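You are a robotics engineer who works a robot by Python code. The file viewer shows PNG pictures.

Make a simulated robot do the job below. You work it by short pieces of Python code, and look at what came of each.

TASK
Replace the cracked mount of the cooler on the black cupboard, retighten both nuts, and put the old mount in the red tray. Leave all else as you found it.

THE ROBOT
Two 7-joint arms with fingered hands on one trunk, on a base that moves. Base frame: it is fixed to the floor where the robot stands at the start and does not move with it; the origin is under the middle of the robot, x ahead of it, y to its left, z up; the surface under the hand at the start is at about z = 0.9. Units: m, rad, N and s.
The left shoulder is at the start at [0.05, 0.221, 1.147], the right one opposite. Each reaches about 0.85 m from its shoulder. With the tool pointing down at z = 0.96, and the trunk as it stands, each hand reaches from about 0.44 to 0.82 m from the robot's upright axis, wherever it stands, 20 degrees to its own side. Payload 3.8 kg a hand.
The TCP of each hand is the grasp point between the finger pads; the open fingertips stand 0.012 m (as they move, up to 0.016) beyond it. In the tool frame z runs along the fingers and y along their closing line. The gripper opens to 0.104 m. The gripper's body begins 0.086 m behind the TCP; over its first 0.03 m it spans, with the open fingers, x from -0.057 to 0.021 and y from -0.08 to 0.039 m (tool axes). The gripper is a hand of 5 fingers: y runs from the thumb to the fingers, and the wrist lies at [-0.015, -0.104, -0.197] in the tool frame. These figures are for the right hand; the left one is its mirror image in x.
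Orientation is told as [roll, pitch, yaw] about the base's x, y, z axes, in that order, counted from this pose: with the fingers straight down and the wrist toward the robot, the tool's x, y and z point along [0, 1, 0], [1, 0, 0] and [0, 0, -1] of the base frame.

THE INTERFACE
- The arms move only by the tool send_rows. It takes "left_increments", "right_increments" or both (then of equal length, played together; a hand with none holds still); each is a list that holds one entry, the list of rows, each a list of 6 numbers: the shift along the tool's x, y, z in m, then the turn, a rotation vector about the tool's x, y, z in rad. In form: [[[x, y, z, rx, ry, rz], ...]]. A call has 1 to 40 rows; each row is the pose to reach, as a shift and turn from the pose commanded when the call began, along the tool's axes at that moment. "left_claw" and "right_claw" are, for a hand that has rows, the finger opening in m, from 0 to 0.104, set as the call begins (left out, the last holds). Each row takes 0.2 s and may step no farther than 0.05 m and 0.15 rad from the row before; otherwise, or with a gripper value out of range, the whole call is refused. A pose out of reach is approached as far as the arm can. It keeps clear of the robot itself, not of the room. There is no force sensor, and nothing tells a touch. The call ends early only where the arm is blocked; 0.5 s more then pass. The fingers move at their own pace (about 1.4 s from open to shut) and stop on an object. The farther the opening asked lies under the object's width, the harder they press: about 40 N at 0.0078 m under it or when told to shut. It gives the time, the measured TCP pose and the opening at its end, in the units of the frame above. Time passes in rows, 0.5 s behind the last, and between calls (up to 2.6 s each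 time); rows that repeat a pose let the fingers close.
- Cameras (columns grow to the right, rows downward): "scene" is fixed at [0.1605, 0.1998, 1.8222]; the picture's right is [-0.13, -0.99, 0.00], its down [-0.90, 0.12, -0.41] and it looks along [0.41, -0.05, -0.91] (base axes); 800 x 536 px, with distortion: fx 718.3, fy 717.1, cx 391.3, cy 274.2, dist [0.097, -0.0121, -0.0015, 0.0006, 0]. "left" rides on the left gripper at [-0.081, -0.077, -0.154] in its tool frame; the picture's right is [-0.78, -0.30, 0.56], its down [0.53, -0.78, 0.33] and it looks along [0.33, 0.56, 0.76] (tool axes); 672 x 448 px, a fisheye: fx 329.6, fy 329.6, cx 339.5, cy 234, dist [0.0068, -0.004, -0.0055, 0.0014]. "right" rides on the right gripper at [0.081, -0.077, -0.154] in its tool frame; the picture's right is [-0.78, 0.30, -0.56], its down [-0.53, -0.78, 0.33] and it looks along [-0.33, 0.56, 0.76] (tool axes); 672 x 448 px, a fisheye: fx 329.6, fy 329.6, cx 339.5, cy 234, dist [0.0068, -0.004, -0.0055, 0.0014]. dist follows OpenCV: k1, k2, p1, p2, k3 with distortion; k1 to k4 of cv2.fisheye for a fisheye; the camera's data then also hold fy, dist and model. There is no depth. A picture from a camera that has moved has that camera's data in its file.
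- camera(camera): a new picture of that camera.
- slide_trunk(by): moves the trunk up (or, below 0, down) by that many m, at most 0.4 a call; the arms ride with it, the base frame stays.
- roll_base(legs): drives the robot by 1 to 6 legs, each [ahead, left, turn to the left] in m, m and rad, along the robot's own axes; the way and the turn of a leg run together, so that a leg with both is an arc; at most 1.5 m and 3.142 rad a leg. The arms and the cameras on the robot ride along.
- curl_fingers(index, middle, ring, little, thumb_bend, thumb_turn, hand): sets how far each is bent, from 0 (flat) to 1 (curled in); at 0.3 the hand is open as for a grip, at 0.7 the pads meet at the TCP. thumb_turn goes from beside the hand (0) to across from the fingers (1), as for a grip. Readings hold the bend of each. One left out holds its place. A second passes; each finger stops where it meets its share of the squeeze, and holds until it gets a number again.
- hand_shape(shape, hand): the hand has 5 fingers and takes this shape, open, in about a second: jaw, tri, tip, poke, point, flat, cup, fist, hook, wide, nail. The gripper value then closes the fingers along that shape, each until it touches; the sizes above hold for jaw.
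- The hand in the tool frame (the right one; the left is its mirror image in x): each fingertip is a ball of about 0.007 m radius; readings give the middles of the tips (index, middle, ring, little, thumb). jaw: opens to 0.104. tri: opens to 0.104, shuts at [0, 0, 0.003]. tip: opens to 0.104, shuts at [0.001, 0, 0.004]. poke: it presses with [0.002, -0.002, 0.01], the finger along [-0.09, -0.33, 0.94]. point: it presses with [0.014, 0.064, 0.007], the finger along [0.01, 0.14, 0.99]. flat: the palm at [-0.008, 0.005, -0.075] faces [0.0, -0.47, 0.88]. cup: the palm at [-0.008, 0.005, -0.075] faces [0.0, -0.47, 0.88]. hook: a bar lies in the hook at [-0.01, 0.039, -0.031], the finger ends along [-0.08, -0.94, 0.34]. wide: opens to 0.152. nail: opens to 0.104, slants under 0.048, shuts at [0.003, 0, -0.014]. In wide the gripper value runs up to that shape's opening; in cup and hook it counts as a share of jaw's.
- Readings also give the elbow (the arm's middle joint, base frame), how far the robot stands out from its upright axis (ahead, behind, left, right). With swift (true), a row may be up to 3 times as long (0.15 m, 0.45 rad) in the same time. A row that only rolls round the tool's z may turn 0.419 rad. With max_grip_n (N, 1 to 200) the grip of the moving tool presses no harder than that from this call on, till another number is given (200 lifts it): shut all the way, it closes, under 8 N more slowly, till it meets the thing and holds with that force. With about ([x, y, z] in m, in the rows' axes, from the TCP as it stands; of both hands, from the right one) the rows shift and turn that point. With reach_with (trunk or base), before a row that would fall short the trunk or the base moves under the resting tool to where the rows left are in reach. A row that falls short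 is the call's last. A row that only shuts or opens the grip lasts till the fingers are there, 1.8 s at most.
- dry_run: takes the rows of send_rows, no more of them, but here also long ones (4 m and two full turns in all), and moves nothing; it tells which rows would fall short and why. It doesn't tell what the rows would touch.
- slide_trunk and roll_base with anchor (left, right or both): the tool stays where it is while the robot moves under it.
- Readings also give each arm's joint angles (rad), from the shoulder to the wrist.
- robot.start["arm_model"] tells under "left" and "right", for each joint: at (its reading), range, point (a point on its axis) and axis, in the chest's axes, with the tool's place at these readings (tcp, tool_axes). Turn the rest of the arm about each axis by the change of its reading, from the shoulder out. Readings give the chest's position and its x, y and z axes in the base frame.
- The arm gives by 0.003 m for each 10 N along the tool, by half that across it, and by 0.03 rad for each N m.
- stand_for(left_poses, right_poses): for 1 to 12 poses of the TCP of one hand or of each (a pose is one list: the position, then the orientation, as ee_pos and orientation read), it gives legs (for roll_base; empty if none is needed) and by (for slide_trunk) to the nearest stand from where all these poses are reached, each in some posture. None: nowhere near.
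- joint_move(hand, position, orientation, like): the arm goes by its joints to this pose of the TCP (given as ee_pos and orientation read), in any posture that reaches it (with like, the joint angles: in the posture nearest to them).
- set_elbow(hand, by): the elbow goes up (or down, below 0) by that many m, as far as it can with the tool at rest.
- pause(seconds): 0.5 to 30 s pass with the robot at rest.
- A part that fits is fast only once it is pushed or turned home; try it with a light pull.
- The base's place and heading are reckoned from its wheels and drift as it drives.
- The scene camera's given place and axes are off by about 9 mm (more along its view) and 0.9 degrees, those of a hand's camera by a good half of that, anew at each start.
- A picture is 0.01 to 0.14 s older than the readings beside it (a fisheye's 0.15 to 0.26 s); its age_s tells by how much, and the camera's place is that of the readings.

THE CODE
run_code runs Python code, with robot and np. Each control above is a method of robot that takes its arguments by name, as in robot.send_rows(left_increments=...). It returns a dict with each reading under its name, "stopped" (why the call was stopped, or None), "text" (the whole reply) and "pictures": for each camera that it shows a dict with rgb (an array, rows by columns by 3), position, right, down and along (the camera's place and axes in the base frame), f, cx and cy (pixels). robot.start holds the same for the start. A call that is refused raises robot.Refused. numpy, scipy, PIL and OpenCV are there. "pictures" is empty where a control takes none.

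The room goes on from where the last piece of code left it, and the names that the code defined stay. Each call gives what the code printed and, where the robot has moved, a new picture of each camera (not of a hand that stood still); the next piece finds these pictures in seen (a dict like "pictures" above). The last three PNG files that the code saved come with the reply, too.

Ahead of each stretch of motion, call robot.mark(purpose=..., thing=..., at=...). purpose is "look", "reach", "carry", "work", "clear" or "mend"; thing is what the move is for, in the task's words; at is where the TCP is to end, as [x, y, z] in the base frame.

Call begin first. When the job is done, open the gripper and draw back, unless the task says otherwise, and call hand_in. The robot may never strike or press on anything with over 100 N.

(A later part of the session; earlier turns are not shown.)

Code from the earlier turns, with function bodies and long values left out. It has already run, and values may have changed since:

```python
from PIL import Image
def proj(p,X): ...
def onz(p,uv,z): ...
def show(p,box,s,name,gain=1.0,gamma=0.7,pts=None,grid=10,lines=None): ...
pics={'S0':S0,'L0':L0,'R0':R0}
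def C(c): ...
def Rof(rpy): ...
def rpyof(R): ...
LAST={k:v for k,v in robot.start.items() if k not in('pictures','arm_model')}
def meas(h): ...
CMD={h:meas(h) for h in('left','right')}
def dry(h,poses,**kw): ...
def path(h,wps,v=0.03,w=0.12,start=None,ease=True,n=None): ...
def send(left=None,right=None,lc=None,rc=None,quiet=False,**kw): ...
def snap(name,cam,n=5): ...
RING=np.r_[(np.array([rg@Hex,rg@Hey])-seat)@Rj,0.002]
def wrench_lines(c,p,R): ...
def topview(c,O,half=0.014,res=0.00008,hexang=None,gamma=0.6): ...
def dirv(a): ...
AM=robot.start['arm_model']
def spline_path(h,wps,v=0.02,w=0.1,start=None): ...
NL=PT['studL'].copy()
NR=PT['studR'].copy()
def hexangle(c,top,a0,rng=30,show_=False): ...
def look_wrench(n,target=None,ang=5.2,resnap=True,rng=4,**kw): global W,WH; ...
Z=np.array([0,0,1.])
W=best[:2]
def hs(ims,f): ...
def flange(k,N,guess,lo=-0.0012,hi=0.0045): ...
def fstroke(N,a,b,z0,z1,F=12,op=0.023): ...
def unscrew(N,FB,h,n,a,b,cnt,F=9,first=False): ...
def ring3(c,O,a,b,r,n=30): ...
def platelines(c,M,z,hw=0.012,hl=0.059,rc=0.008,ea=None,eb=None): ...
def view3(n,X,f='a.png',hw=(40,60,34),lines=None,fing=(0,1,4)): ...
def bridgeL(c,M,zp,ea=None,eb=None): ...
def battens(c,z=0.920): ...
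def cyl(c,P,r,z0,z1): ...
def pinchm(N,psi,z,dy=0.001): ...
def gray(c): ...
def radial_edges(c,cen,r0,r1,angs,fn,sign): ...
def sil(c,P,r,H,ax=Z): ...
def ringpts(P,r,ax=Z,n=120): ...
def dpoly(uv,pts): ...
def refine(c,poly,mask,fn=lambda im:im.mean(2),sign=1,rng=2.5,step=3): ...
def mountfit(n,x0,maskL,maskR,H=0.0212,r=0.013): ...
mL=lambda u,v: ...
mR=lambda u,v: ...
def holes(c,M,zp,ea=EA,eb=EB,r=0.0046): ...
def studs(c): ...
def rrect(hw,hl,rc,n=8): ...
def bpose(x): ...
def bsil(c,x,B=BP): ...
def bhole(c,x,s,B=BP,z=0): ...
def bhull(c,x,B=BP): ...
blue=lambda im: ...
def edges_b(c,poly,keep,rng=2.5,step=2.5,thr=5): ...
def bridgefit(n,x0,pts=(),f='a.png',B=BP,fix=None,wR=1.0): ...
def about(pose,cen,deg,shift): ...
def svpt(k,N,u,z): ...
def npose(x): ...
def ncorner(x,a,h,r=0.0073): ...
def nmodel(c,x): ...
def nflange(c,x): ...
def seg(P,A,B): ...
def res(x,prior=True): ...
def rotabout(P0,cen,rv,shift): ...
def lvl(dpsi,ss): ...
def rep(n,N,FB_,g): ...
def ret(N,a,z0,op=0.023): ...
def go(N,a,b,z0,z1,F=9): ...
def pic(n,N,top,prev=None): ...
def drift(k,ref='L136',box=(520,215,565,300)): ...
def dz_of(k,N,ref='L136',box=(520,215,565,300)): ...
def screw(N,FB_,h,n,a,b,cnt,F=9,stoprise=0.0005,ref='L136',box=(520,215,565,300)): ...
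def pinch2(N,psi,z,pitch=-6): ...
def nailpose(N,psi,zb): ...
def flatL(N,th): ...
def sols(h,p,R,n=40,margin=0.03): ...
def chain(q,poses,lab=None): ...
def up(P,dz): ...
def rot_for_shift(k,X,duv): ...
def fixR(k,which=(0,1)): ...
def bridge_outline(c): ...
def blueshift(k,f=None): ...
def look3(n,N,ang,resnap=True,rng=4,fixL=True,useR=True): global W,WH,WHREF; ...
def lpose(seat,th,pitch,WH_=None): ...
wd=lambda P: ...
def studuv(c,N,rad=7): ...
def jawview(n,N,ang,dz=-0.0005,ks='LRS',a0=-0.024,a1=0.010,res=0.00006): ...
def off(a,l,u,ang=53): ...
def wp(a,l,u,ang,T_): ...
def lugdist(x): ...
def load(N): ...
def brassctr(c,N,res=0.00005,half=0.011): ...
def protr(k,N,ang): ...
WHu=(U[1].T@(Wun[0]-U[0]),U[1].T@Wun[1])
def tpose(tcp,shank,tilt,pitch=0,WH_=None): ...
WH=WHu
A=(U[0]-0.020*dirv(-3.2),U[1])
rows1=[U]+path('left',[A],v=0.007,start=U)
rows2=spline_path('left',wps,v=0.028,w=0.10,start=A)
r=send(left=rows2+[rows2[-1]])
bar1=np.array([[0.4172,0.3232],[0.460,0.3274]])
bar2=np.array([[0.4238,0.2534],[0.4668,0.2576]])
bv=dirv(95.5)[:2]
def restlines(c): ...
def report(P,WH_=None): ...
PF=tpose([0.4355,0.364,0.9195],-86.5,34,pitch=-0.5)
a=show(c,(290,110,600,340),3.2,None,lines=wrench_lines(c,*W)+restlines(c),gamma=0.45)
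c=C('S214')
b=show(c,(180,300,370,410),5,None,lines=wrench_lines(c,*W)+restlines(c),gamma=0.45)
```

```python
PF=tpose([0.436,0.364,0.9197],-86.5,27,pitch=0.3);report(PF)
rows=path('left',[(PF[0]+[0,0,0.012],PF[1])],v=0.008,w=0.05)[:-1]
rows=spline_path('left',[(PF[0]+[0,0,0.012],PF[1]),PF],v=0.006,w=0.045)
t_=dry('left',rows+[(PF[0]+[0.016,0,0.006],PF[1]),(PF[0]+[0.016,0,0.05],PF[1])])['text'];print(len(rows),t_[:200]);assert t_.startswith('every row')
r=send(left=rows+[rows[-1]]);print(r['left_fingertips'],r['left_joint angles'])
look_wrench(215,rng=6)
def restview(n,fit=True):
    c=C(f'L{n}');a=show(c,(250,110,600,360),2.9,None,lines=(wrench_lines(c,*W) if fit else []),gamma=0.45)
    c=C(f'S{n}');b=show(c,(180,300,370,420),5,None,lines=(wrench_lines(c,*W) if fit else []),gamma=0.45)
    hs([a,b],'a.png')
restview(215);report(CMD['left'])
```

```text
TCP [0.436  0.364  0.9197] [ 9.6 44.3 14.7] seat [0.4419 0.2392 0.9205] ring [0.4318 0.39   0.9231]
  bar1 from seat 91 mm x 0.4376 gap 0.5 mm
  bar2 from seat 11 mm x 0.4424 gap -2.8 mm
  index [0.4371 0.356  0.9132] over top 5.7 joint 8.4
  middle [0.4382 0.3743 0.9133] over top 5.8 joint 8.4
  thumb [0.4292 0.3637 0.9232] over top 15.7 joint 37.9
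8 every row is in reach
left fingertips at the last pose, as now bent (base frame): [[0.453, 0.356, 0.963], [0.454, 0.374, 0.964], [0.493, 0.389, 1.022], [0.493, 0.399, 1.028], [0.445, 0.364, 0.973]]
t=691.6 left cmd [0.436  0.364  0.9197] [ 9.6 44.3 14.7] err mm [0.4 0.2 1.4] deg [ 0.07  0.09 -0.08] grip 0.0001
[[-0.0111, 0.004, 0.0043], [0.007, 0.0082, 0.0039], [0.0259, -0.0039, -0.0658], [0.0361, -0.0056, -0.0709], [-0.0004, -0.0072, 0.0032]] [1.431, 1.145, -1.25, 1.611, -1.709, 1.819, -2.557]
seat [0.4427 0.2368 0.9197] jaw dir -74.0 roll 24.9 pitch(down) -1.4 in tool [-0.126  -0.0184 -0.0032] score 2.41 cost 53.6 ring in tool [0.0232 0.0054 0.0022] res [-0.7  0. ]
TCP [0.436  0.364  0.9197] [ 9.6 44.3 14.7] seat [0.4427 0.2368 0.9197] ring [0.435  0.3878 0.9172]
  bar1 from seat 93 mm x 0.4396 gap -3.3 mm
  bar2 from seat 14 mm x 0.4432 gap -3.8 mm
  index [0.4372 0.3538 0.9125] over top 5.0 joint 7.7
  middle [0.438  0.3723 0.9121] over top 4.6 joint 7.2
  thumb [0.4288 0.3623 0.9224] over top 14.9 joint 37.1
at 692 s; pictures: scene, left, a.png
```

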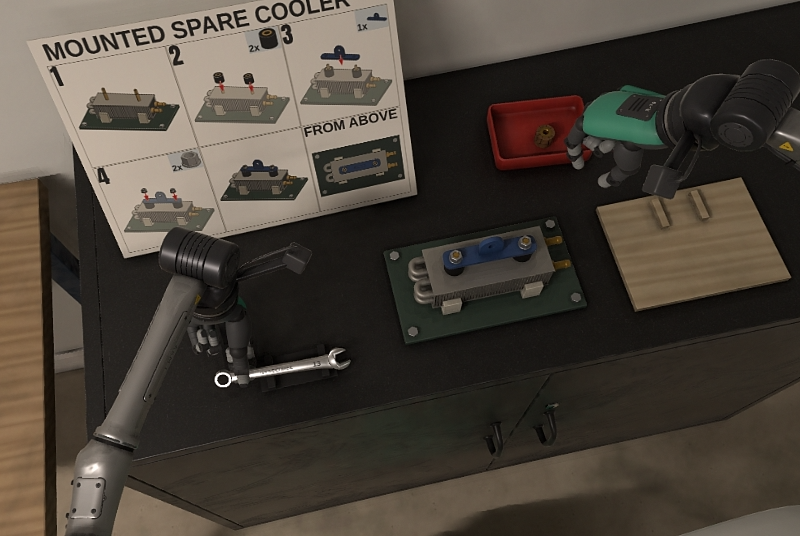

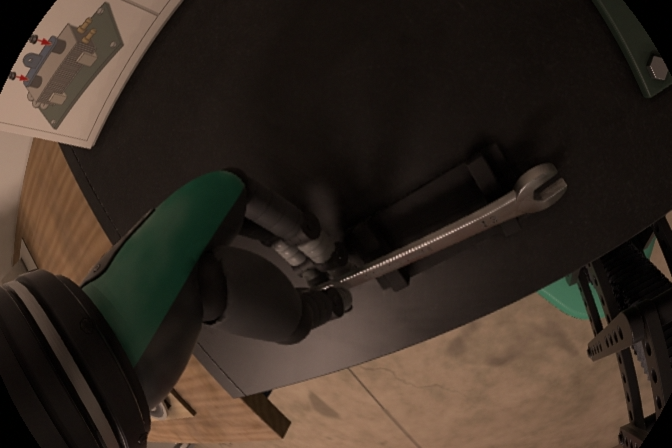

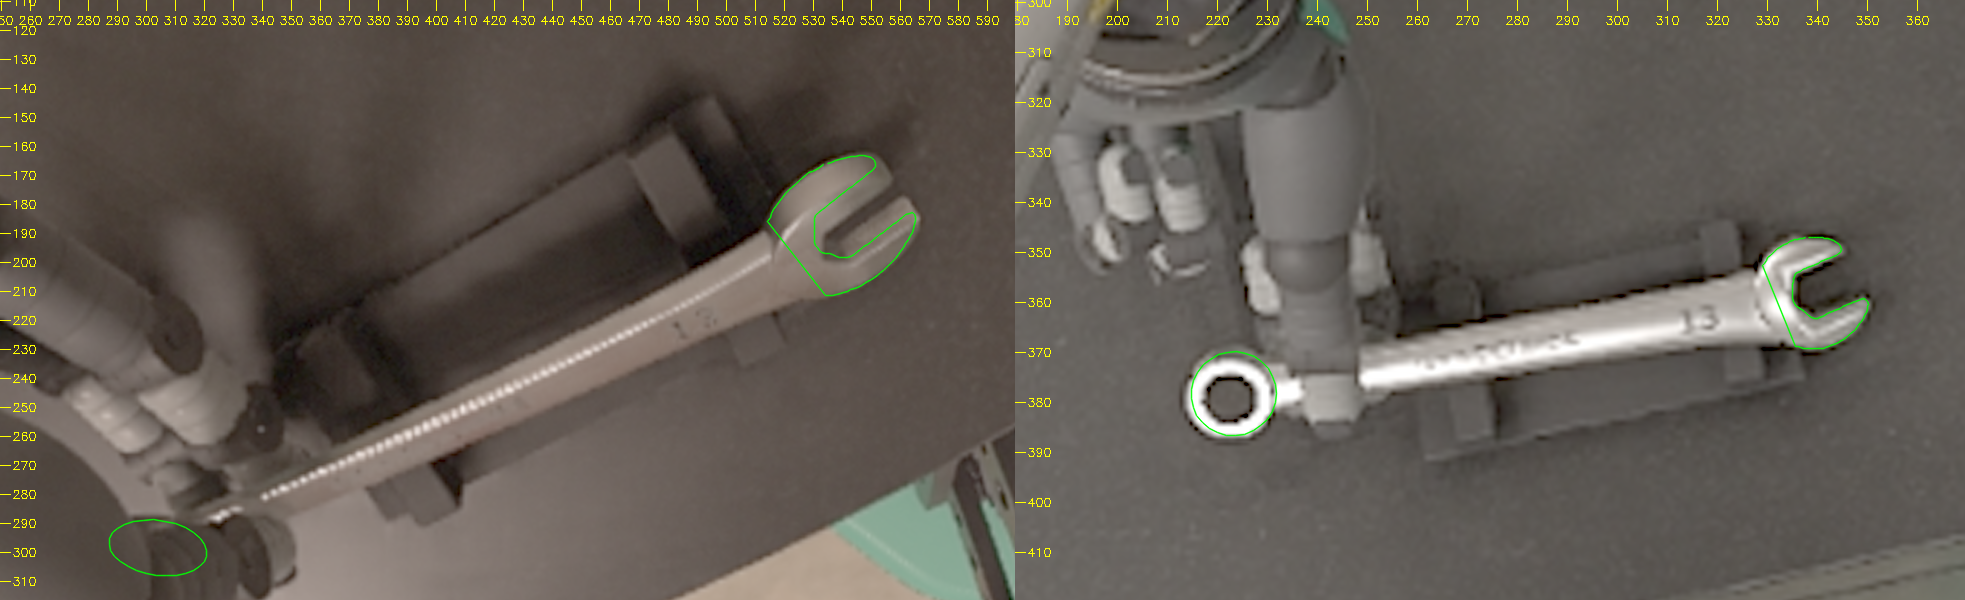

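```python
p0,R0_=CMD['left']
robot.mark(purpose="clear",thing="let go of the spanner on its rest",at=[0.455,0.366,0.99])
r=send(left=[(p0+[0.0005,0,0.0025],R0_),(p0+[0.002,0,0.0045],R0_),(p0+[0.003,0,0.005],R0_)],lc=0.015);print(r['left_fingertips'])
snap('L216','left',3);snap('S216','scene',3)
restview(216,False);report(CMD['left'])
```

```text
t=692.7 left cmd [0.439  0.364  0.9247] [ 9.6 44.3 14.7] err mm [ 0.  -0.2  0.6] deg [ 0.07  0.09 -0.08] grip 0.0178
[[-0.0116, 0.0166, 0.0028], [0.0077, 0.015, 0.0039], [0.0244, -0.0056, -0.0618], [0.0373, -0.0068, -0.0682], [-0.0006, -0.0158, 0.0029]]
TCP [0.439  0.364  0.9247] [ 9.6 44.3 14.7] seat [0.4457 0.2368 0.9247] ring [0.438  0.3878 0.9222]
  bar1 from seat 93 mm x 0.4426 gap 1.7 mm
  bar2 from seat 14 mm x 0.4462 gap 1.2 mm
  index [0.4501 0.3556 0.9097] over top 2.2 joint 4.9
  middle [0.4456 0.3742 0.9124] over top 4.9 joint 7.5
  thumb [0.4261 0.3605 0.9336] over top 26.1 joint 48.3
at 693 s; pictures: scene, left, a.png
```

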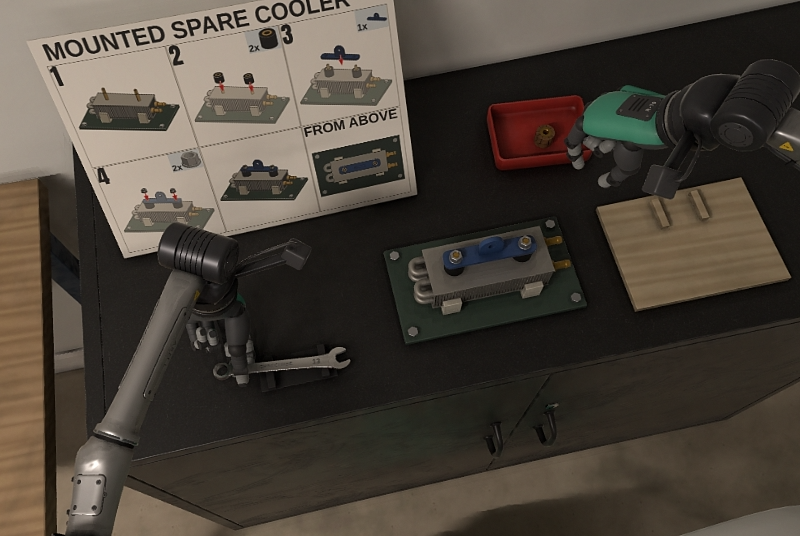

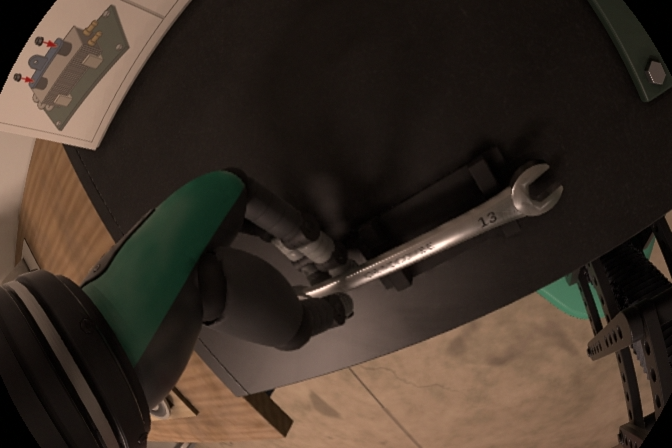

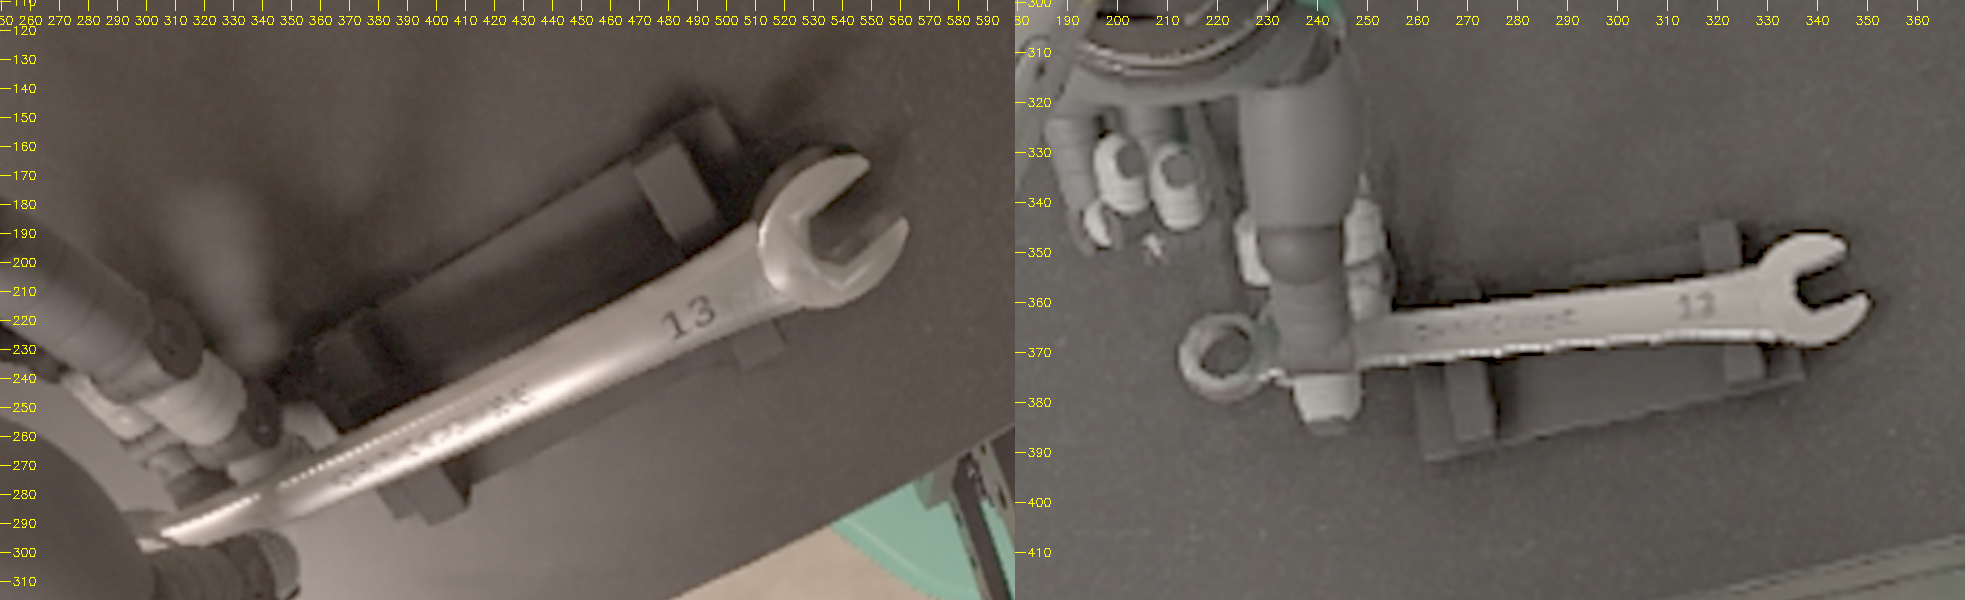

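```python
c=C('S216');print('ring',onz(c,[221.5,371],0.925),'neck far/near',onz(c,[252,363],0.921),onz(c,[252,372.5],0.921))
p0,R0_=CMD['left'];Mt=np.array([-0.001,0.016,0.0035]);M0=p0+R0_@Mt;print(M0,R0_[:,0])
def rollpose(rpy,M):
    R=Rof(np.radians(rpy));return np.array(M)-R@Mt,R
def lowz(rpy,gap=0.0006): return 0.9075+gap+0.0088*abs(Rof(np.radians(rpy))[2,0])
seq=[(6,43,11),(2,40,7),(0,35,5),(0,29,5),(0,23,5),(0,17,5),(0,11,5),(0,7,5)]
rows=[rollpose(a,[M0[0]-0.0002*i,M0[1]+0.0002*i,lowz(a)]) for i,a in enumerate(seq)]
for P in rows: print(np.round(P[0],4),np.round(P[0]+P[1]@[0,-0.0158,0.003],4))
Pe=rows[-1];ex=[(Pe[0]+[0.004,0,0.001],Pe[1]),(Pe[0]+[0.005,0,0.03],Pe[1])]
print(dry('left',rows+ex)['text'])
print(AM['left']['range'],LAST['left_joint angles'])
```

```text
ring [0.44236019 0.38814072 0.925     ] neck far/near [0.44931249 0.35014038 0.921     ] [0.43668896 0.35064313 0.921     ]
[0.44772741 0.36586753 0.91093066] [-0.13661592  0.98340066  0.11941207]
[0.4385 0.3647 0.9223] [0.4251 0.3624 0.9309]
[0.4375 0.3657 0.9213] [0.4236 0.3641 0.9292]
[0.4362 0.3663 0.9201] [0.4216 0.365  0.9267]
[0.4348 0.3664 0.9189] [0.4196 0.3651 0.924 ]
[0.4335 0.3665 0.9176] [0.4179 0.3651 0.921 ]
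[0.4324 0.3666 0.9161] [0.4165 0.3652 0.9179]
[0.4315 0.3668 0.9146] [0.4154 0.3654 0.9147]
[0.4308 0.3669 0.9135] [0.4149 0.3655 0.9125]
every row is in reach
left fingertips at the last pose, as now bent (base frame): [[0.454, 0.357, 0.939], [0.45, 0.376, 0.938], [0.436, 0.392, 1.006], [0.434, 0.404, 1.012], [0.42, 0.365, 0.943]]
[[-1.15192, 2.96706], [-0.40143, 2.56563], [-2.56563, 2.56563], [0.03491, 2.51327], [-2.86234, 2.86234], [-2.00713, 2.00713], [-3.00197, 3.00197]] [1.442, 1.136, -1.246, 1.599, -1.709, 1.831, -2.562]
at 693 s; pictures: scene
```

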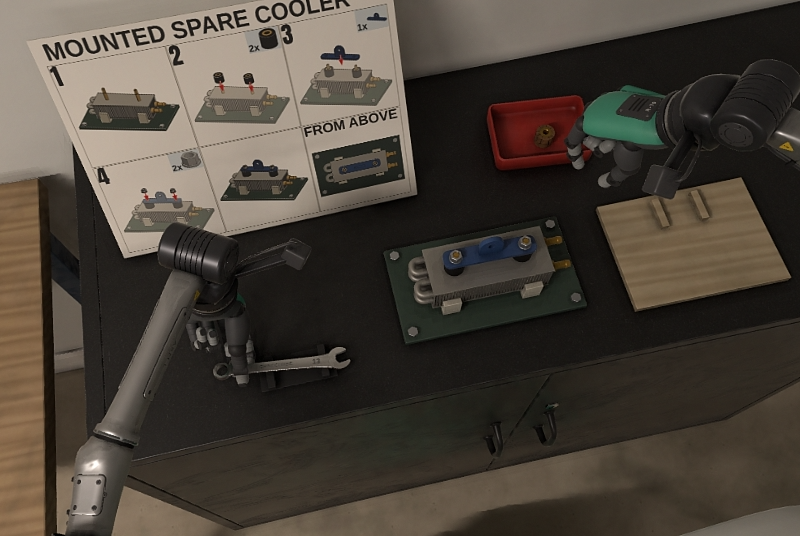

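```python
seq=[(6,43,11),(2,40,7),(0,35,5),(0,28,5),(0,21,5),(0,14,5),(0,8,5),(0,3,5),(0,2,5)]
rows=[rollpose(a,[M0[0]-0.0001*i,M0[1],lowz(a,0.0003)]) for i,a in enumerate(seq)]
t_=dry('left',rows+[(rows[-1][0]+[0.004,0,0.002],rows[-1][1]),(rows[-1][0]+[0.004,0,0.04],rows[-1][1])])['text'];print(t_[:300]);assert t_.startswith('every row')
r=send(left=rows+[rows[-1]]);print(r['left_fingertips'],r['left_joint angles'],r['stopped'])
snap('L217','left',3);snap('S217','scene',3)
restview(217,False)
```

```text
every row is in reach
left fingertips at the last pose, as now bent (base frame): [[0.453, 0.356, 0.949], [0.449, 0.375, 0.948], [0.429, 0.39, 1.014], [0.427, 0.402, 1.02], [0.419, 0.364, 0.95]]
t=694.8 left cmd [0.431  0.3655 0.9119] [0. 2. 5.] err mm [-0.4 -1.4  1.6] deg [-0.18  0.05 -0.12] grip 0.0159
[[-0.0089, 0.0135, 0.0044], [0.0081, 0.0137, 0.0041], [0.025, -0.0068, -0.0561], [0.0375, -0.0081, -0.0614], [-0.0006, -0.0158, 0.0029]] [1.246, 1.726, -1.246, 2.251, -2.023, 0.948, -2.353] None
at 695 s; pictures: scene, left, a.png
```

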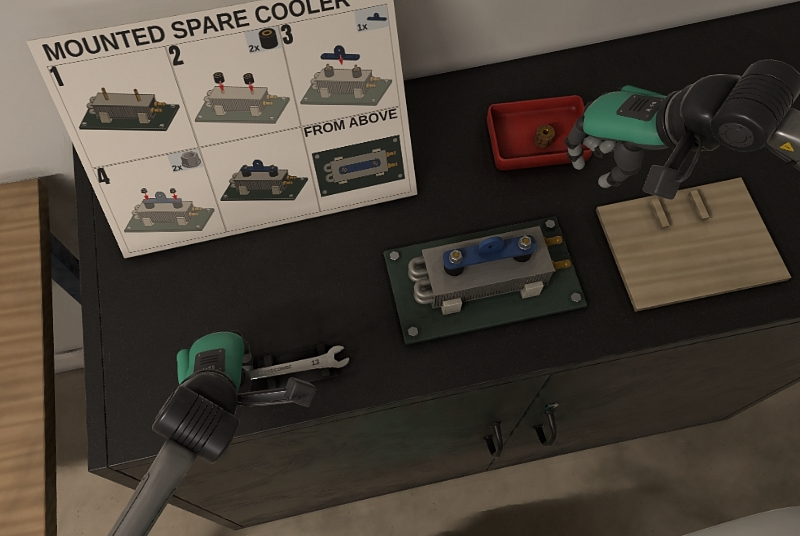

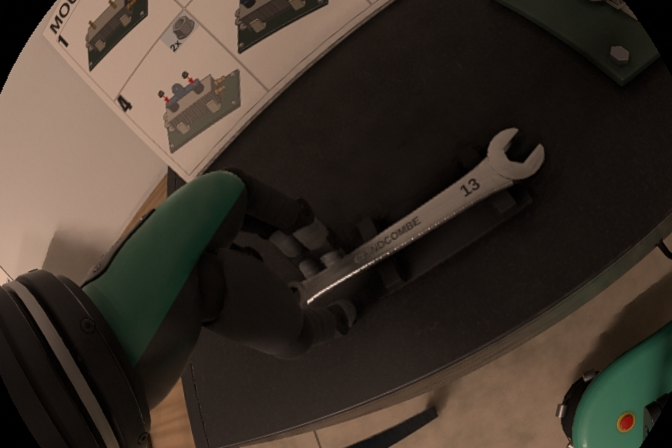

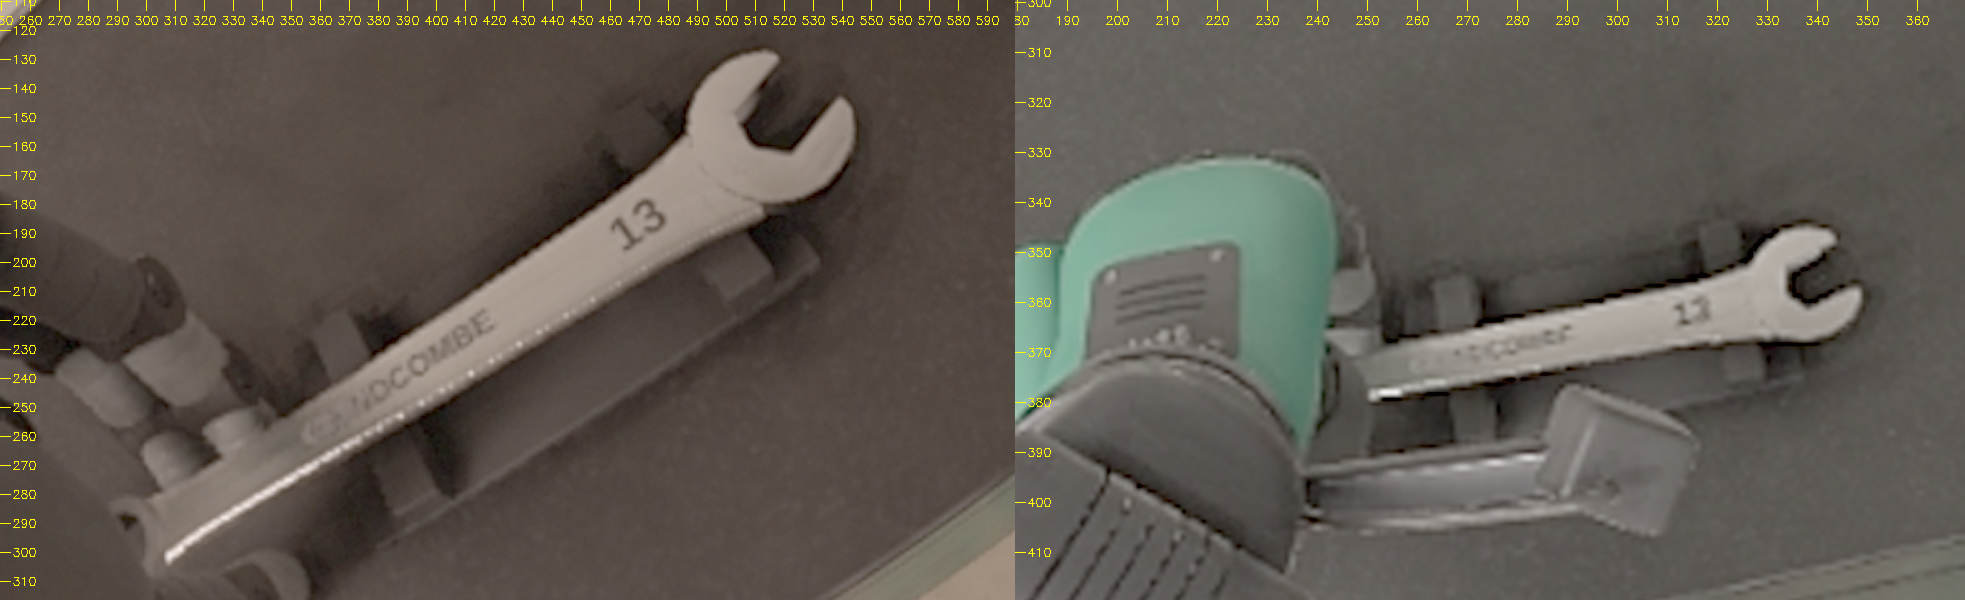

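```python
p0,R0_=CMD['left']
r=send(left=[(p0+[0,0,0.0008],R0_),(p0+[0.001,0,0.0016],R0_)],lc=0.040);print(r['left_fingertips'])
snap('L218','left',3);snap('S218','scene',3)
restview(218,False)
```

```text
t=696.1 left cmd [0.432  0.3655 0.9135] [0. 2. 5.] err mm [ 1.1 -0.8  1. ] deg [-0.13  0.22 -0.13] grip 0.0387
[[-0.0088, 0.0254, 0.0053], [0.0084, 0.0265, 0.0045], [0.025, -0.0068, -0.0561], [0.0375, -0.0081, -0.0614], [-0.0002, -0.0279, 0.0034]]
at 696 s; pictures: scene, left, a.png
```

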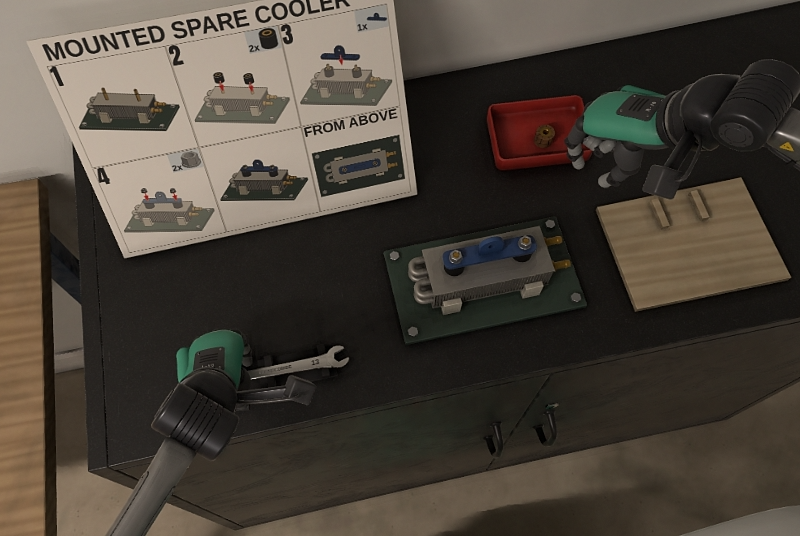

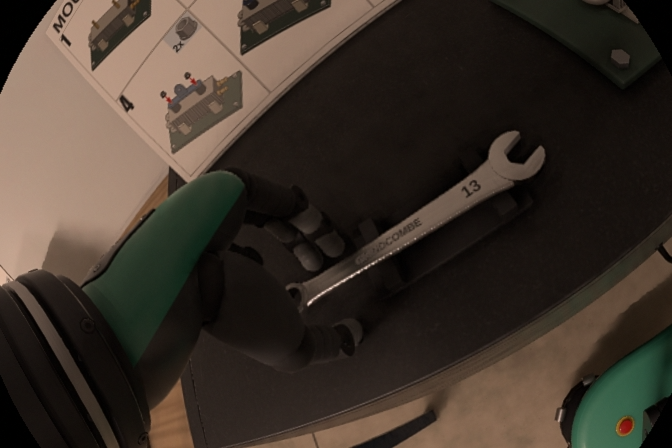

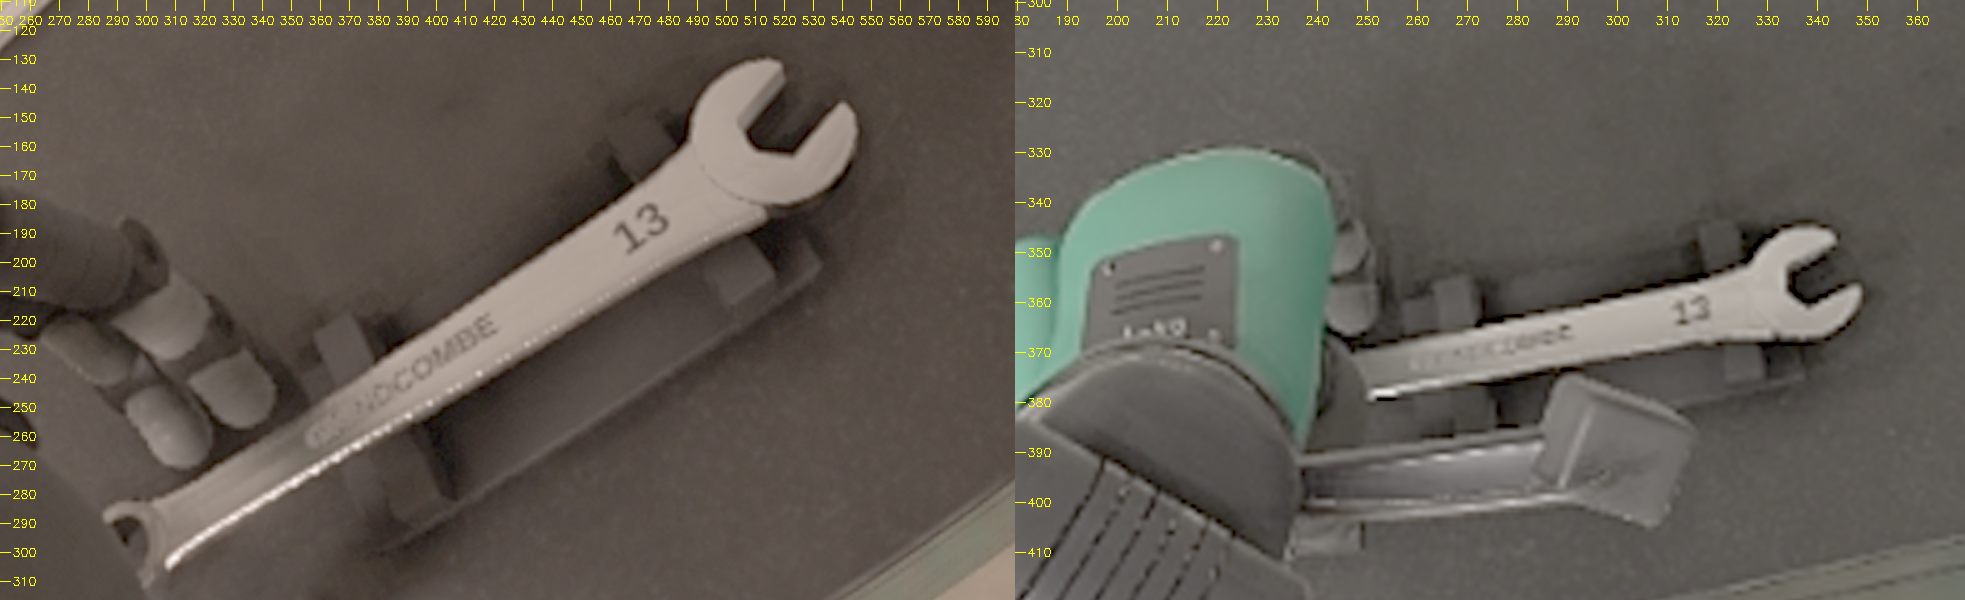

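```python
p0,R0_=CMD['left']
rl=spline_path('left',[(p0+[0.001,0,0.03],R0_),(np.array([0.43,0.385,1.0]),Rof(np.radians([0,5,10]))),(np.array([0.425,0.42,1.07]),Rof(np.radians([0,8,15])))],v=0.024,w=0.08)
CMD['right']=meas('right')
rr=path('right',[(np.array([0.50,-0.27,1.10]),Rof(np.radians([0,0,5])))],n=len(rl))
tl,tr=dry('left',rl)['text'],dry('right',rr)['text'];print(len(rl),tl[:200],tr[:300])
assert tl.startswith('every row') and tr.startswith('every row')
robot.mark(purpose="clear",thing="both hands back from the cooler and the spanner",at=[float(x) for x in rl[-1][0]])
r=send(left=rl,right=rr,lc=0.07,rc=0.07,max_grip_n=200);print(r['stopped'])
snap('S219','scene',6);snap('L219','left',3);snap('R219','right',3)
print([k for k in pics if k.startswith('S')][:5])
a=show(pics['S219'],(180,80,800,420),2.6,None,gamma=0.6);b=show(robot.start['pictures']['scene'] if 'S0' not in pics else pics['S0'],(180,80,800,420),2.6,None,gamma=0.6)
Image.fromarray(np.vstack([a,b])).save('a.png')
```

```text
10 every row is in reach
left fingertips at the last pose, as now bent (base frame): [[0.452, 0.418, 1.062], [0.447, 0.435, 1.063], [0.42, 0.444, 1.127], [0.416, 0.456, 1.133], [0.398, 0.413, 1.071]] every row is in reach
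right fingertips at the last pose, as now bent (base frame): [[0.519, -0.269, 1.096], [0.498, -0.28, 1.147], [0.496, -0.296, 1.156], [0.496, -0.307, 1.162], [0.482, -0.273, 1.097]]
t=698.6 left cmd [0.425 0.42  1.07 ] [ 0.  8. 15.] err mm [-1.   1.7 -0.3] deg [-0.02  0.08  0.13] grip 0.0681
t=698.6 right cmd [ 0.5  -0.27  1.1 ] [0. 0. 5.] err mm [ 1.8 -0.1 -0.8] deg [-0.13  0.16 -0.24] grip 0.07
None
['S0', 'S3', 'S4', 'S5', 'S6']
at 699 s; pictures: scene, right, left, a.png
```

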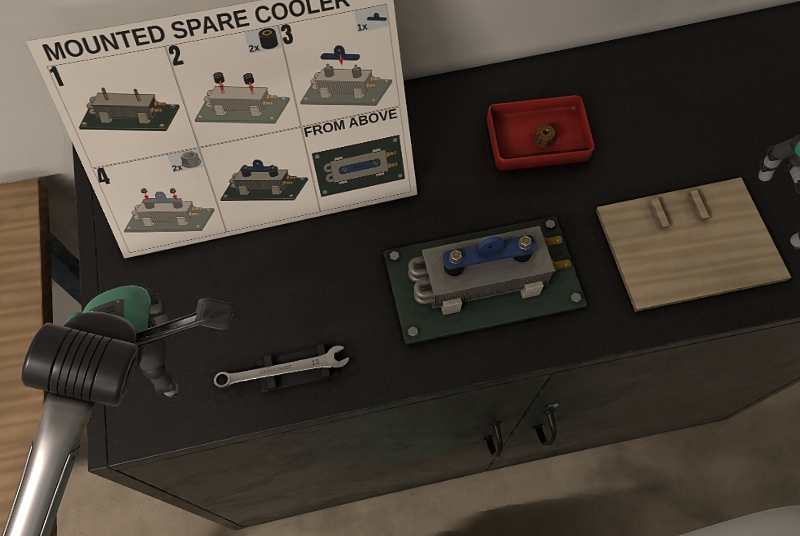

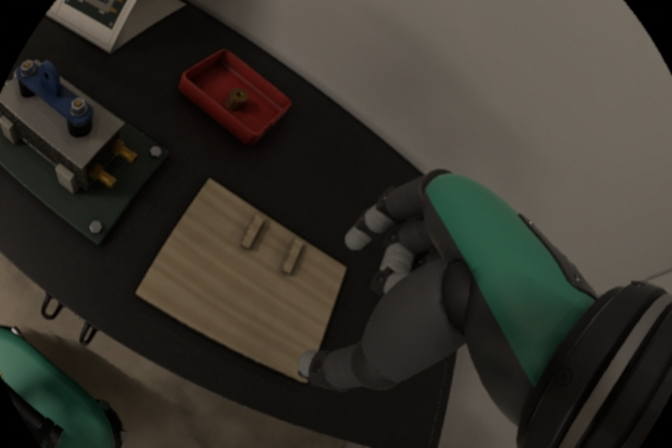

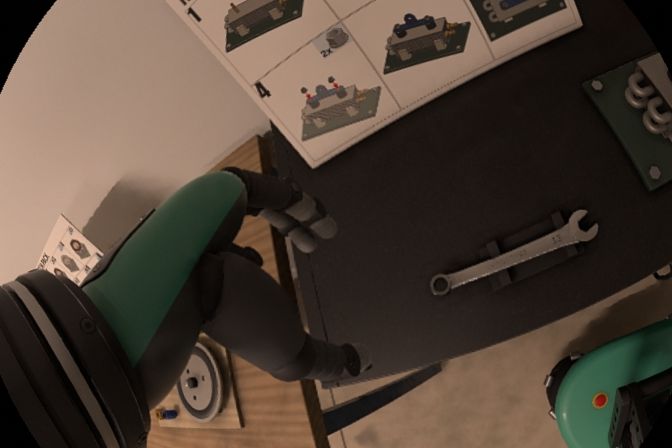

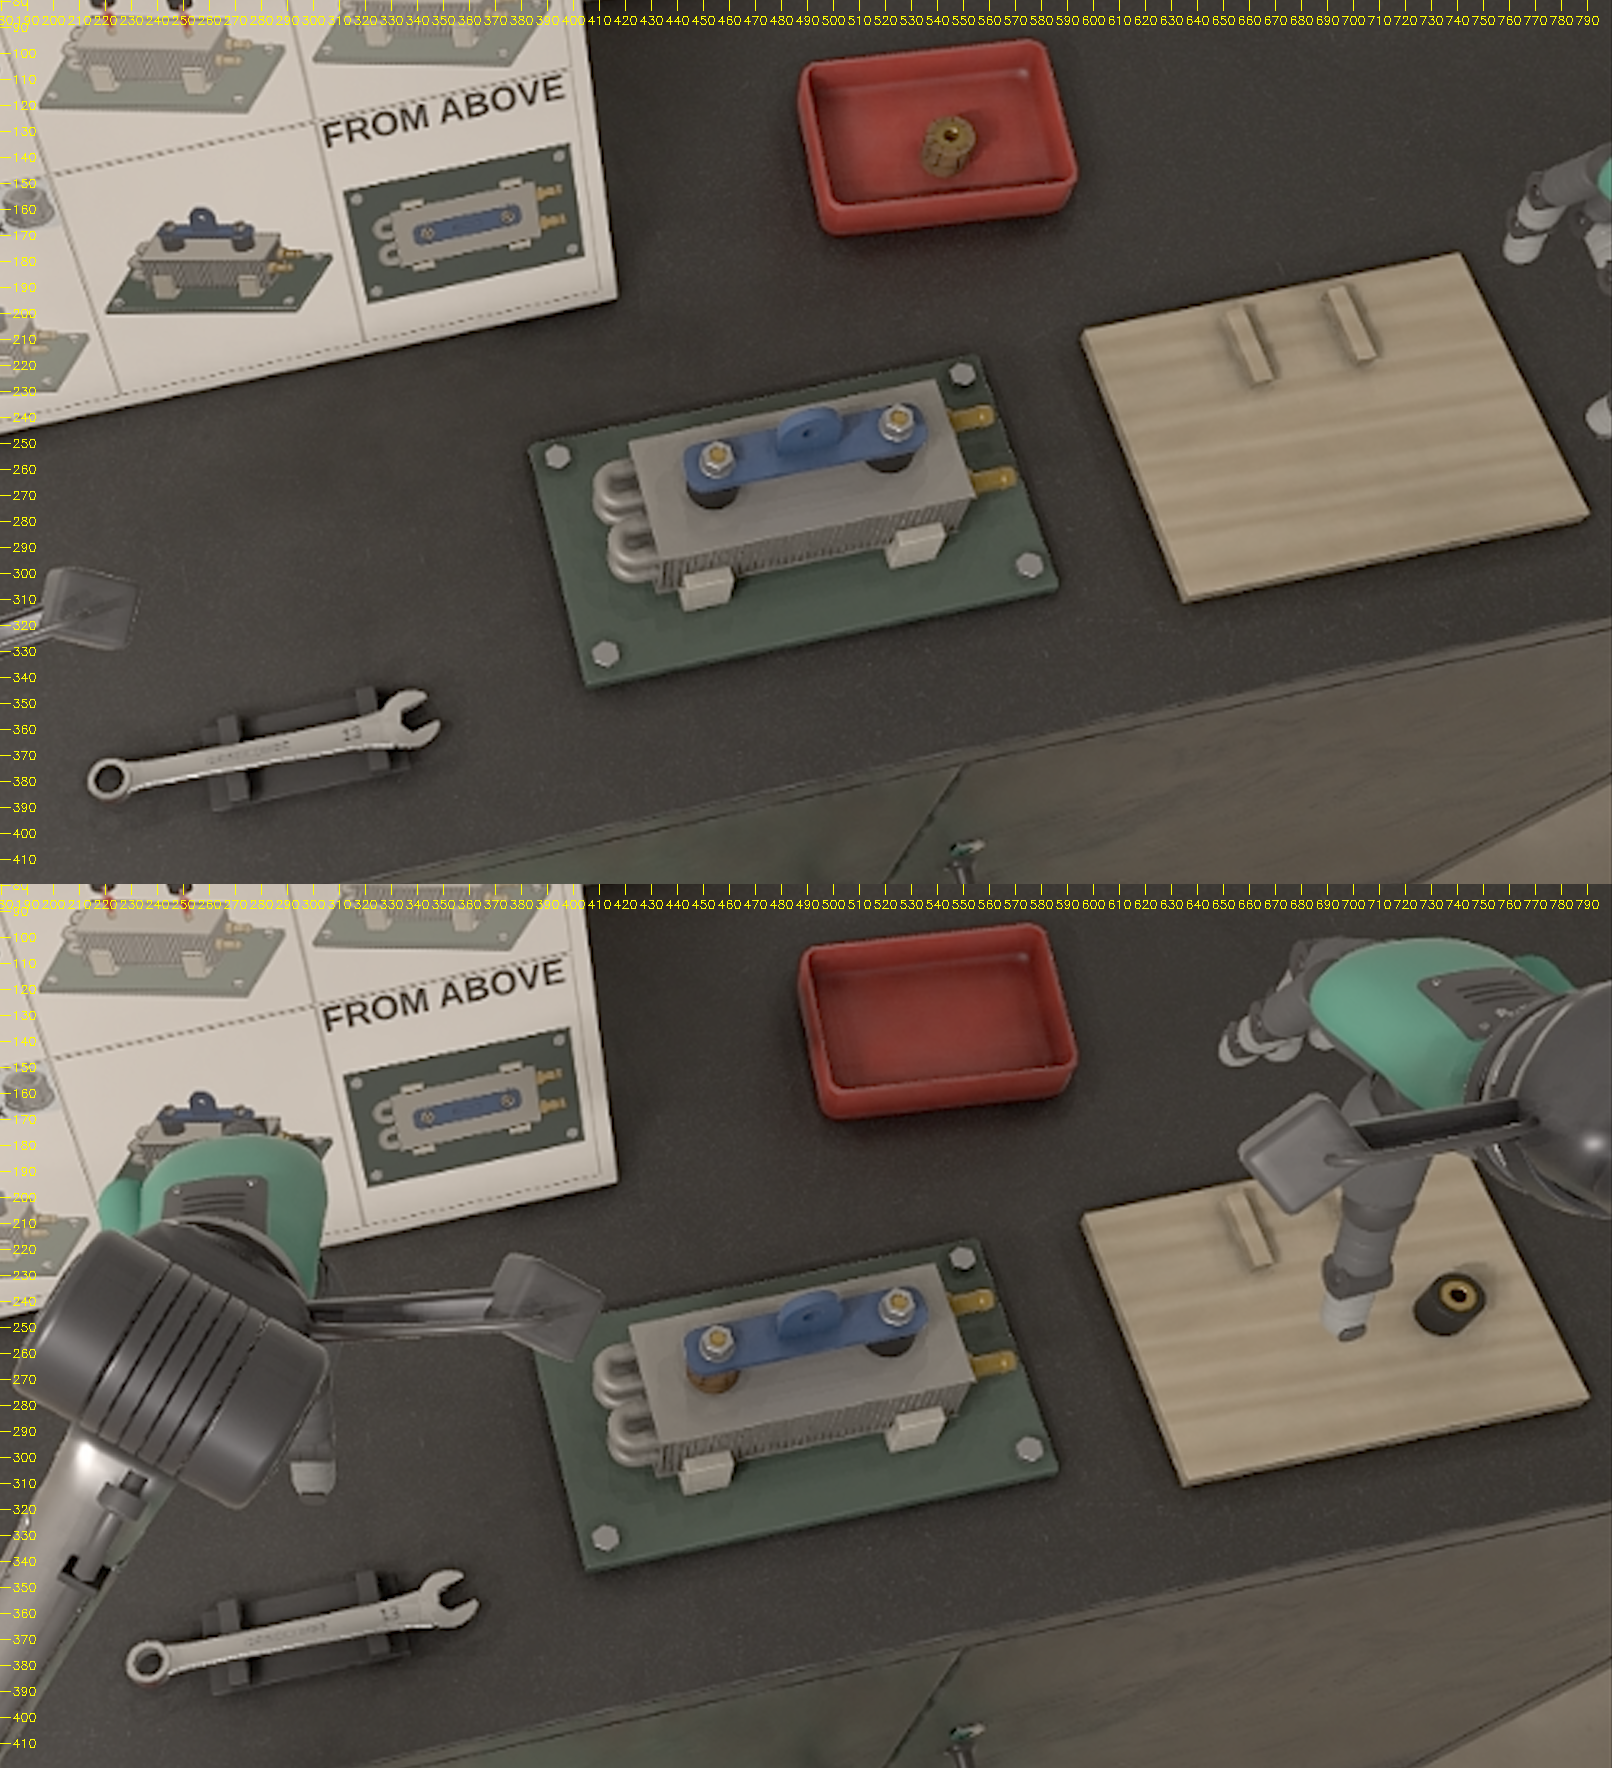

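```python
ims=[]
for k in ('S0','S213','S219'):
    c=C(k);ims.append(np.hstack([topview(c,N-0.0003*Z,half=0.016,res=8e-5,hexang=5.2) for N in(NL,NR)]))
Image.fromarray(np.vstack(ims)).save('a.png')
c=C('R213');print('right cam at 686 s: L',hexangle(c,NL-0.0003*Z,0,rng=20),'R',hexangle(c,NR-0.0003*Z,0,rng=20))
hs([topview(c,N-0.0003*Z,half=0.016,res=6e-5,hexang=5.2) for N in(NL,NR)]+[show(pics['R219'],(0,45,130,150),5,None,gamma=0.55)],'b.png')
print('spanner ring moved',np.round((onz(C('S219'),[221.5,379],0.922)-onz(C('S0'),[236.5,378.5],0.922))*1e3,1))
```

```text
right cam at 686 s: L -2.0 R 0.0
spanner ring moved [ 1.8 18.8  0. ]
at 699 s; pictures: a.png, b.png
```

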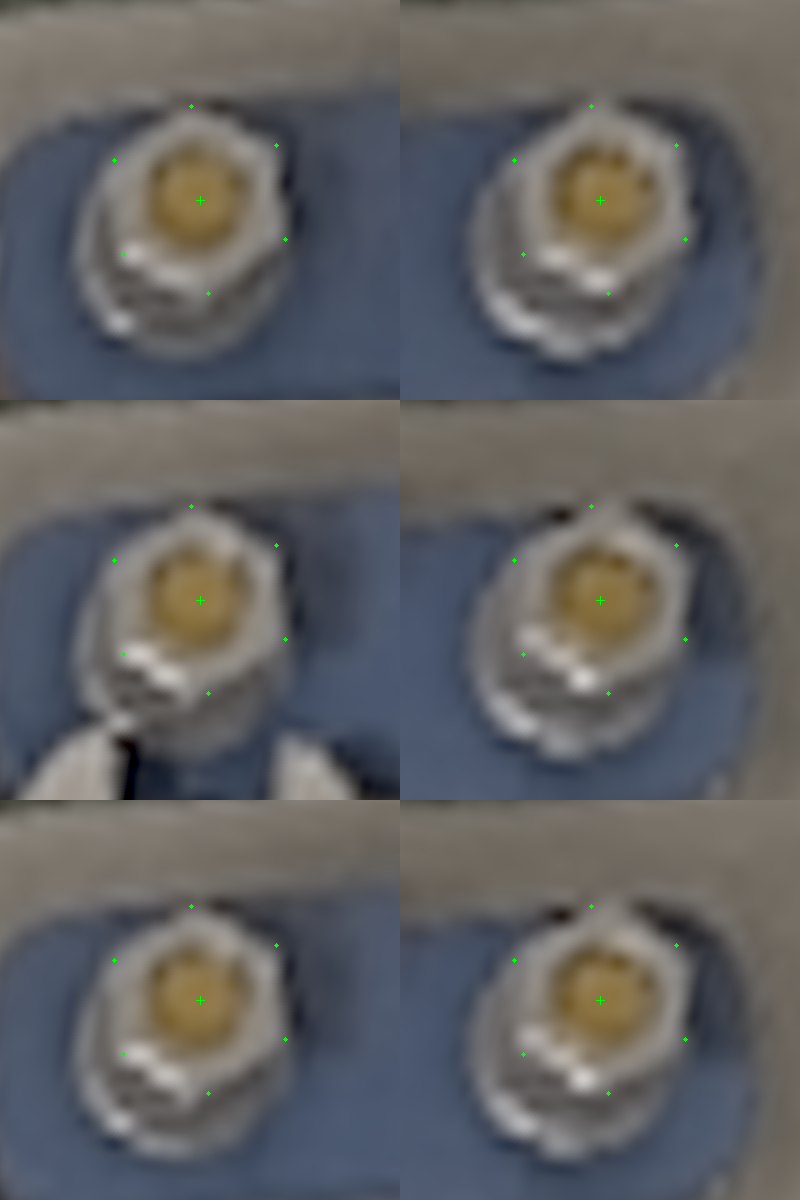

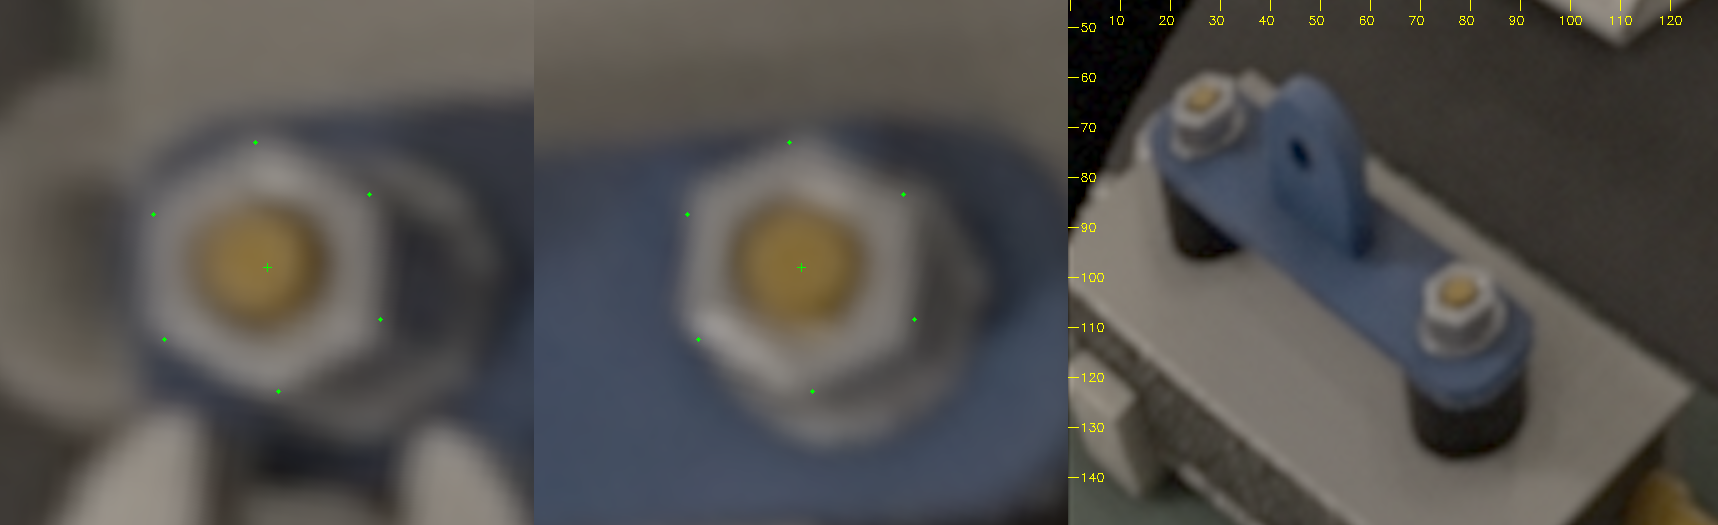

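Request:
hand_in()

```text
Handed in.
```

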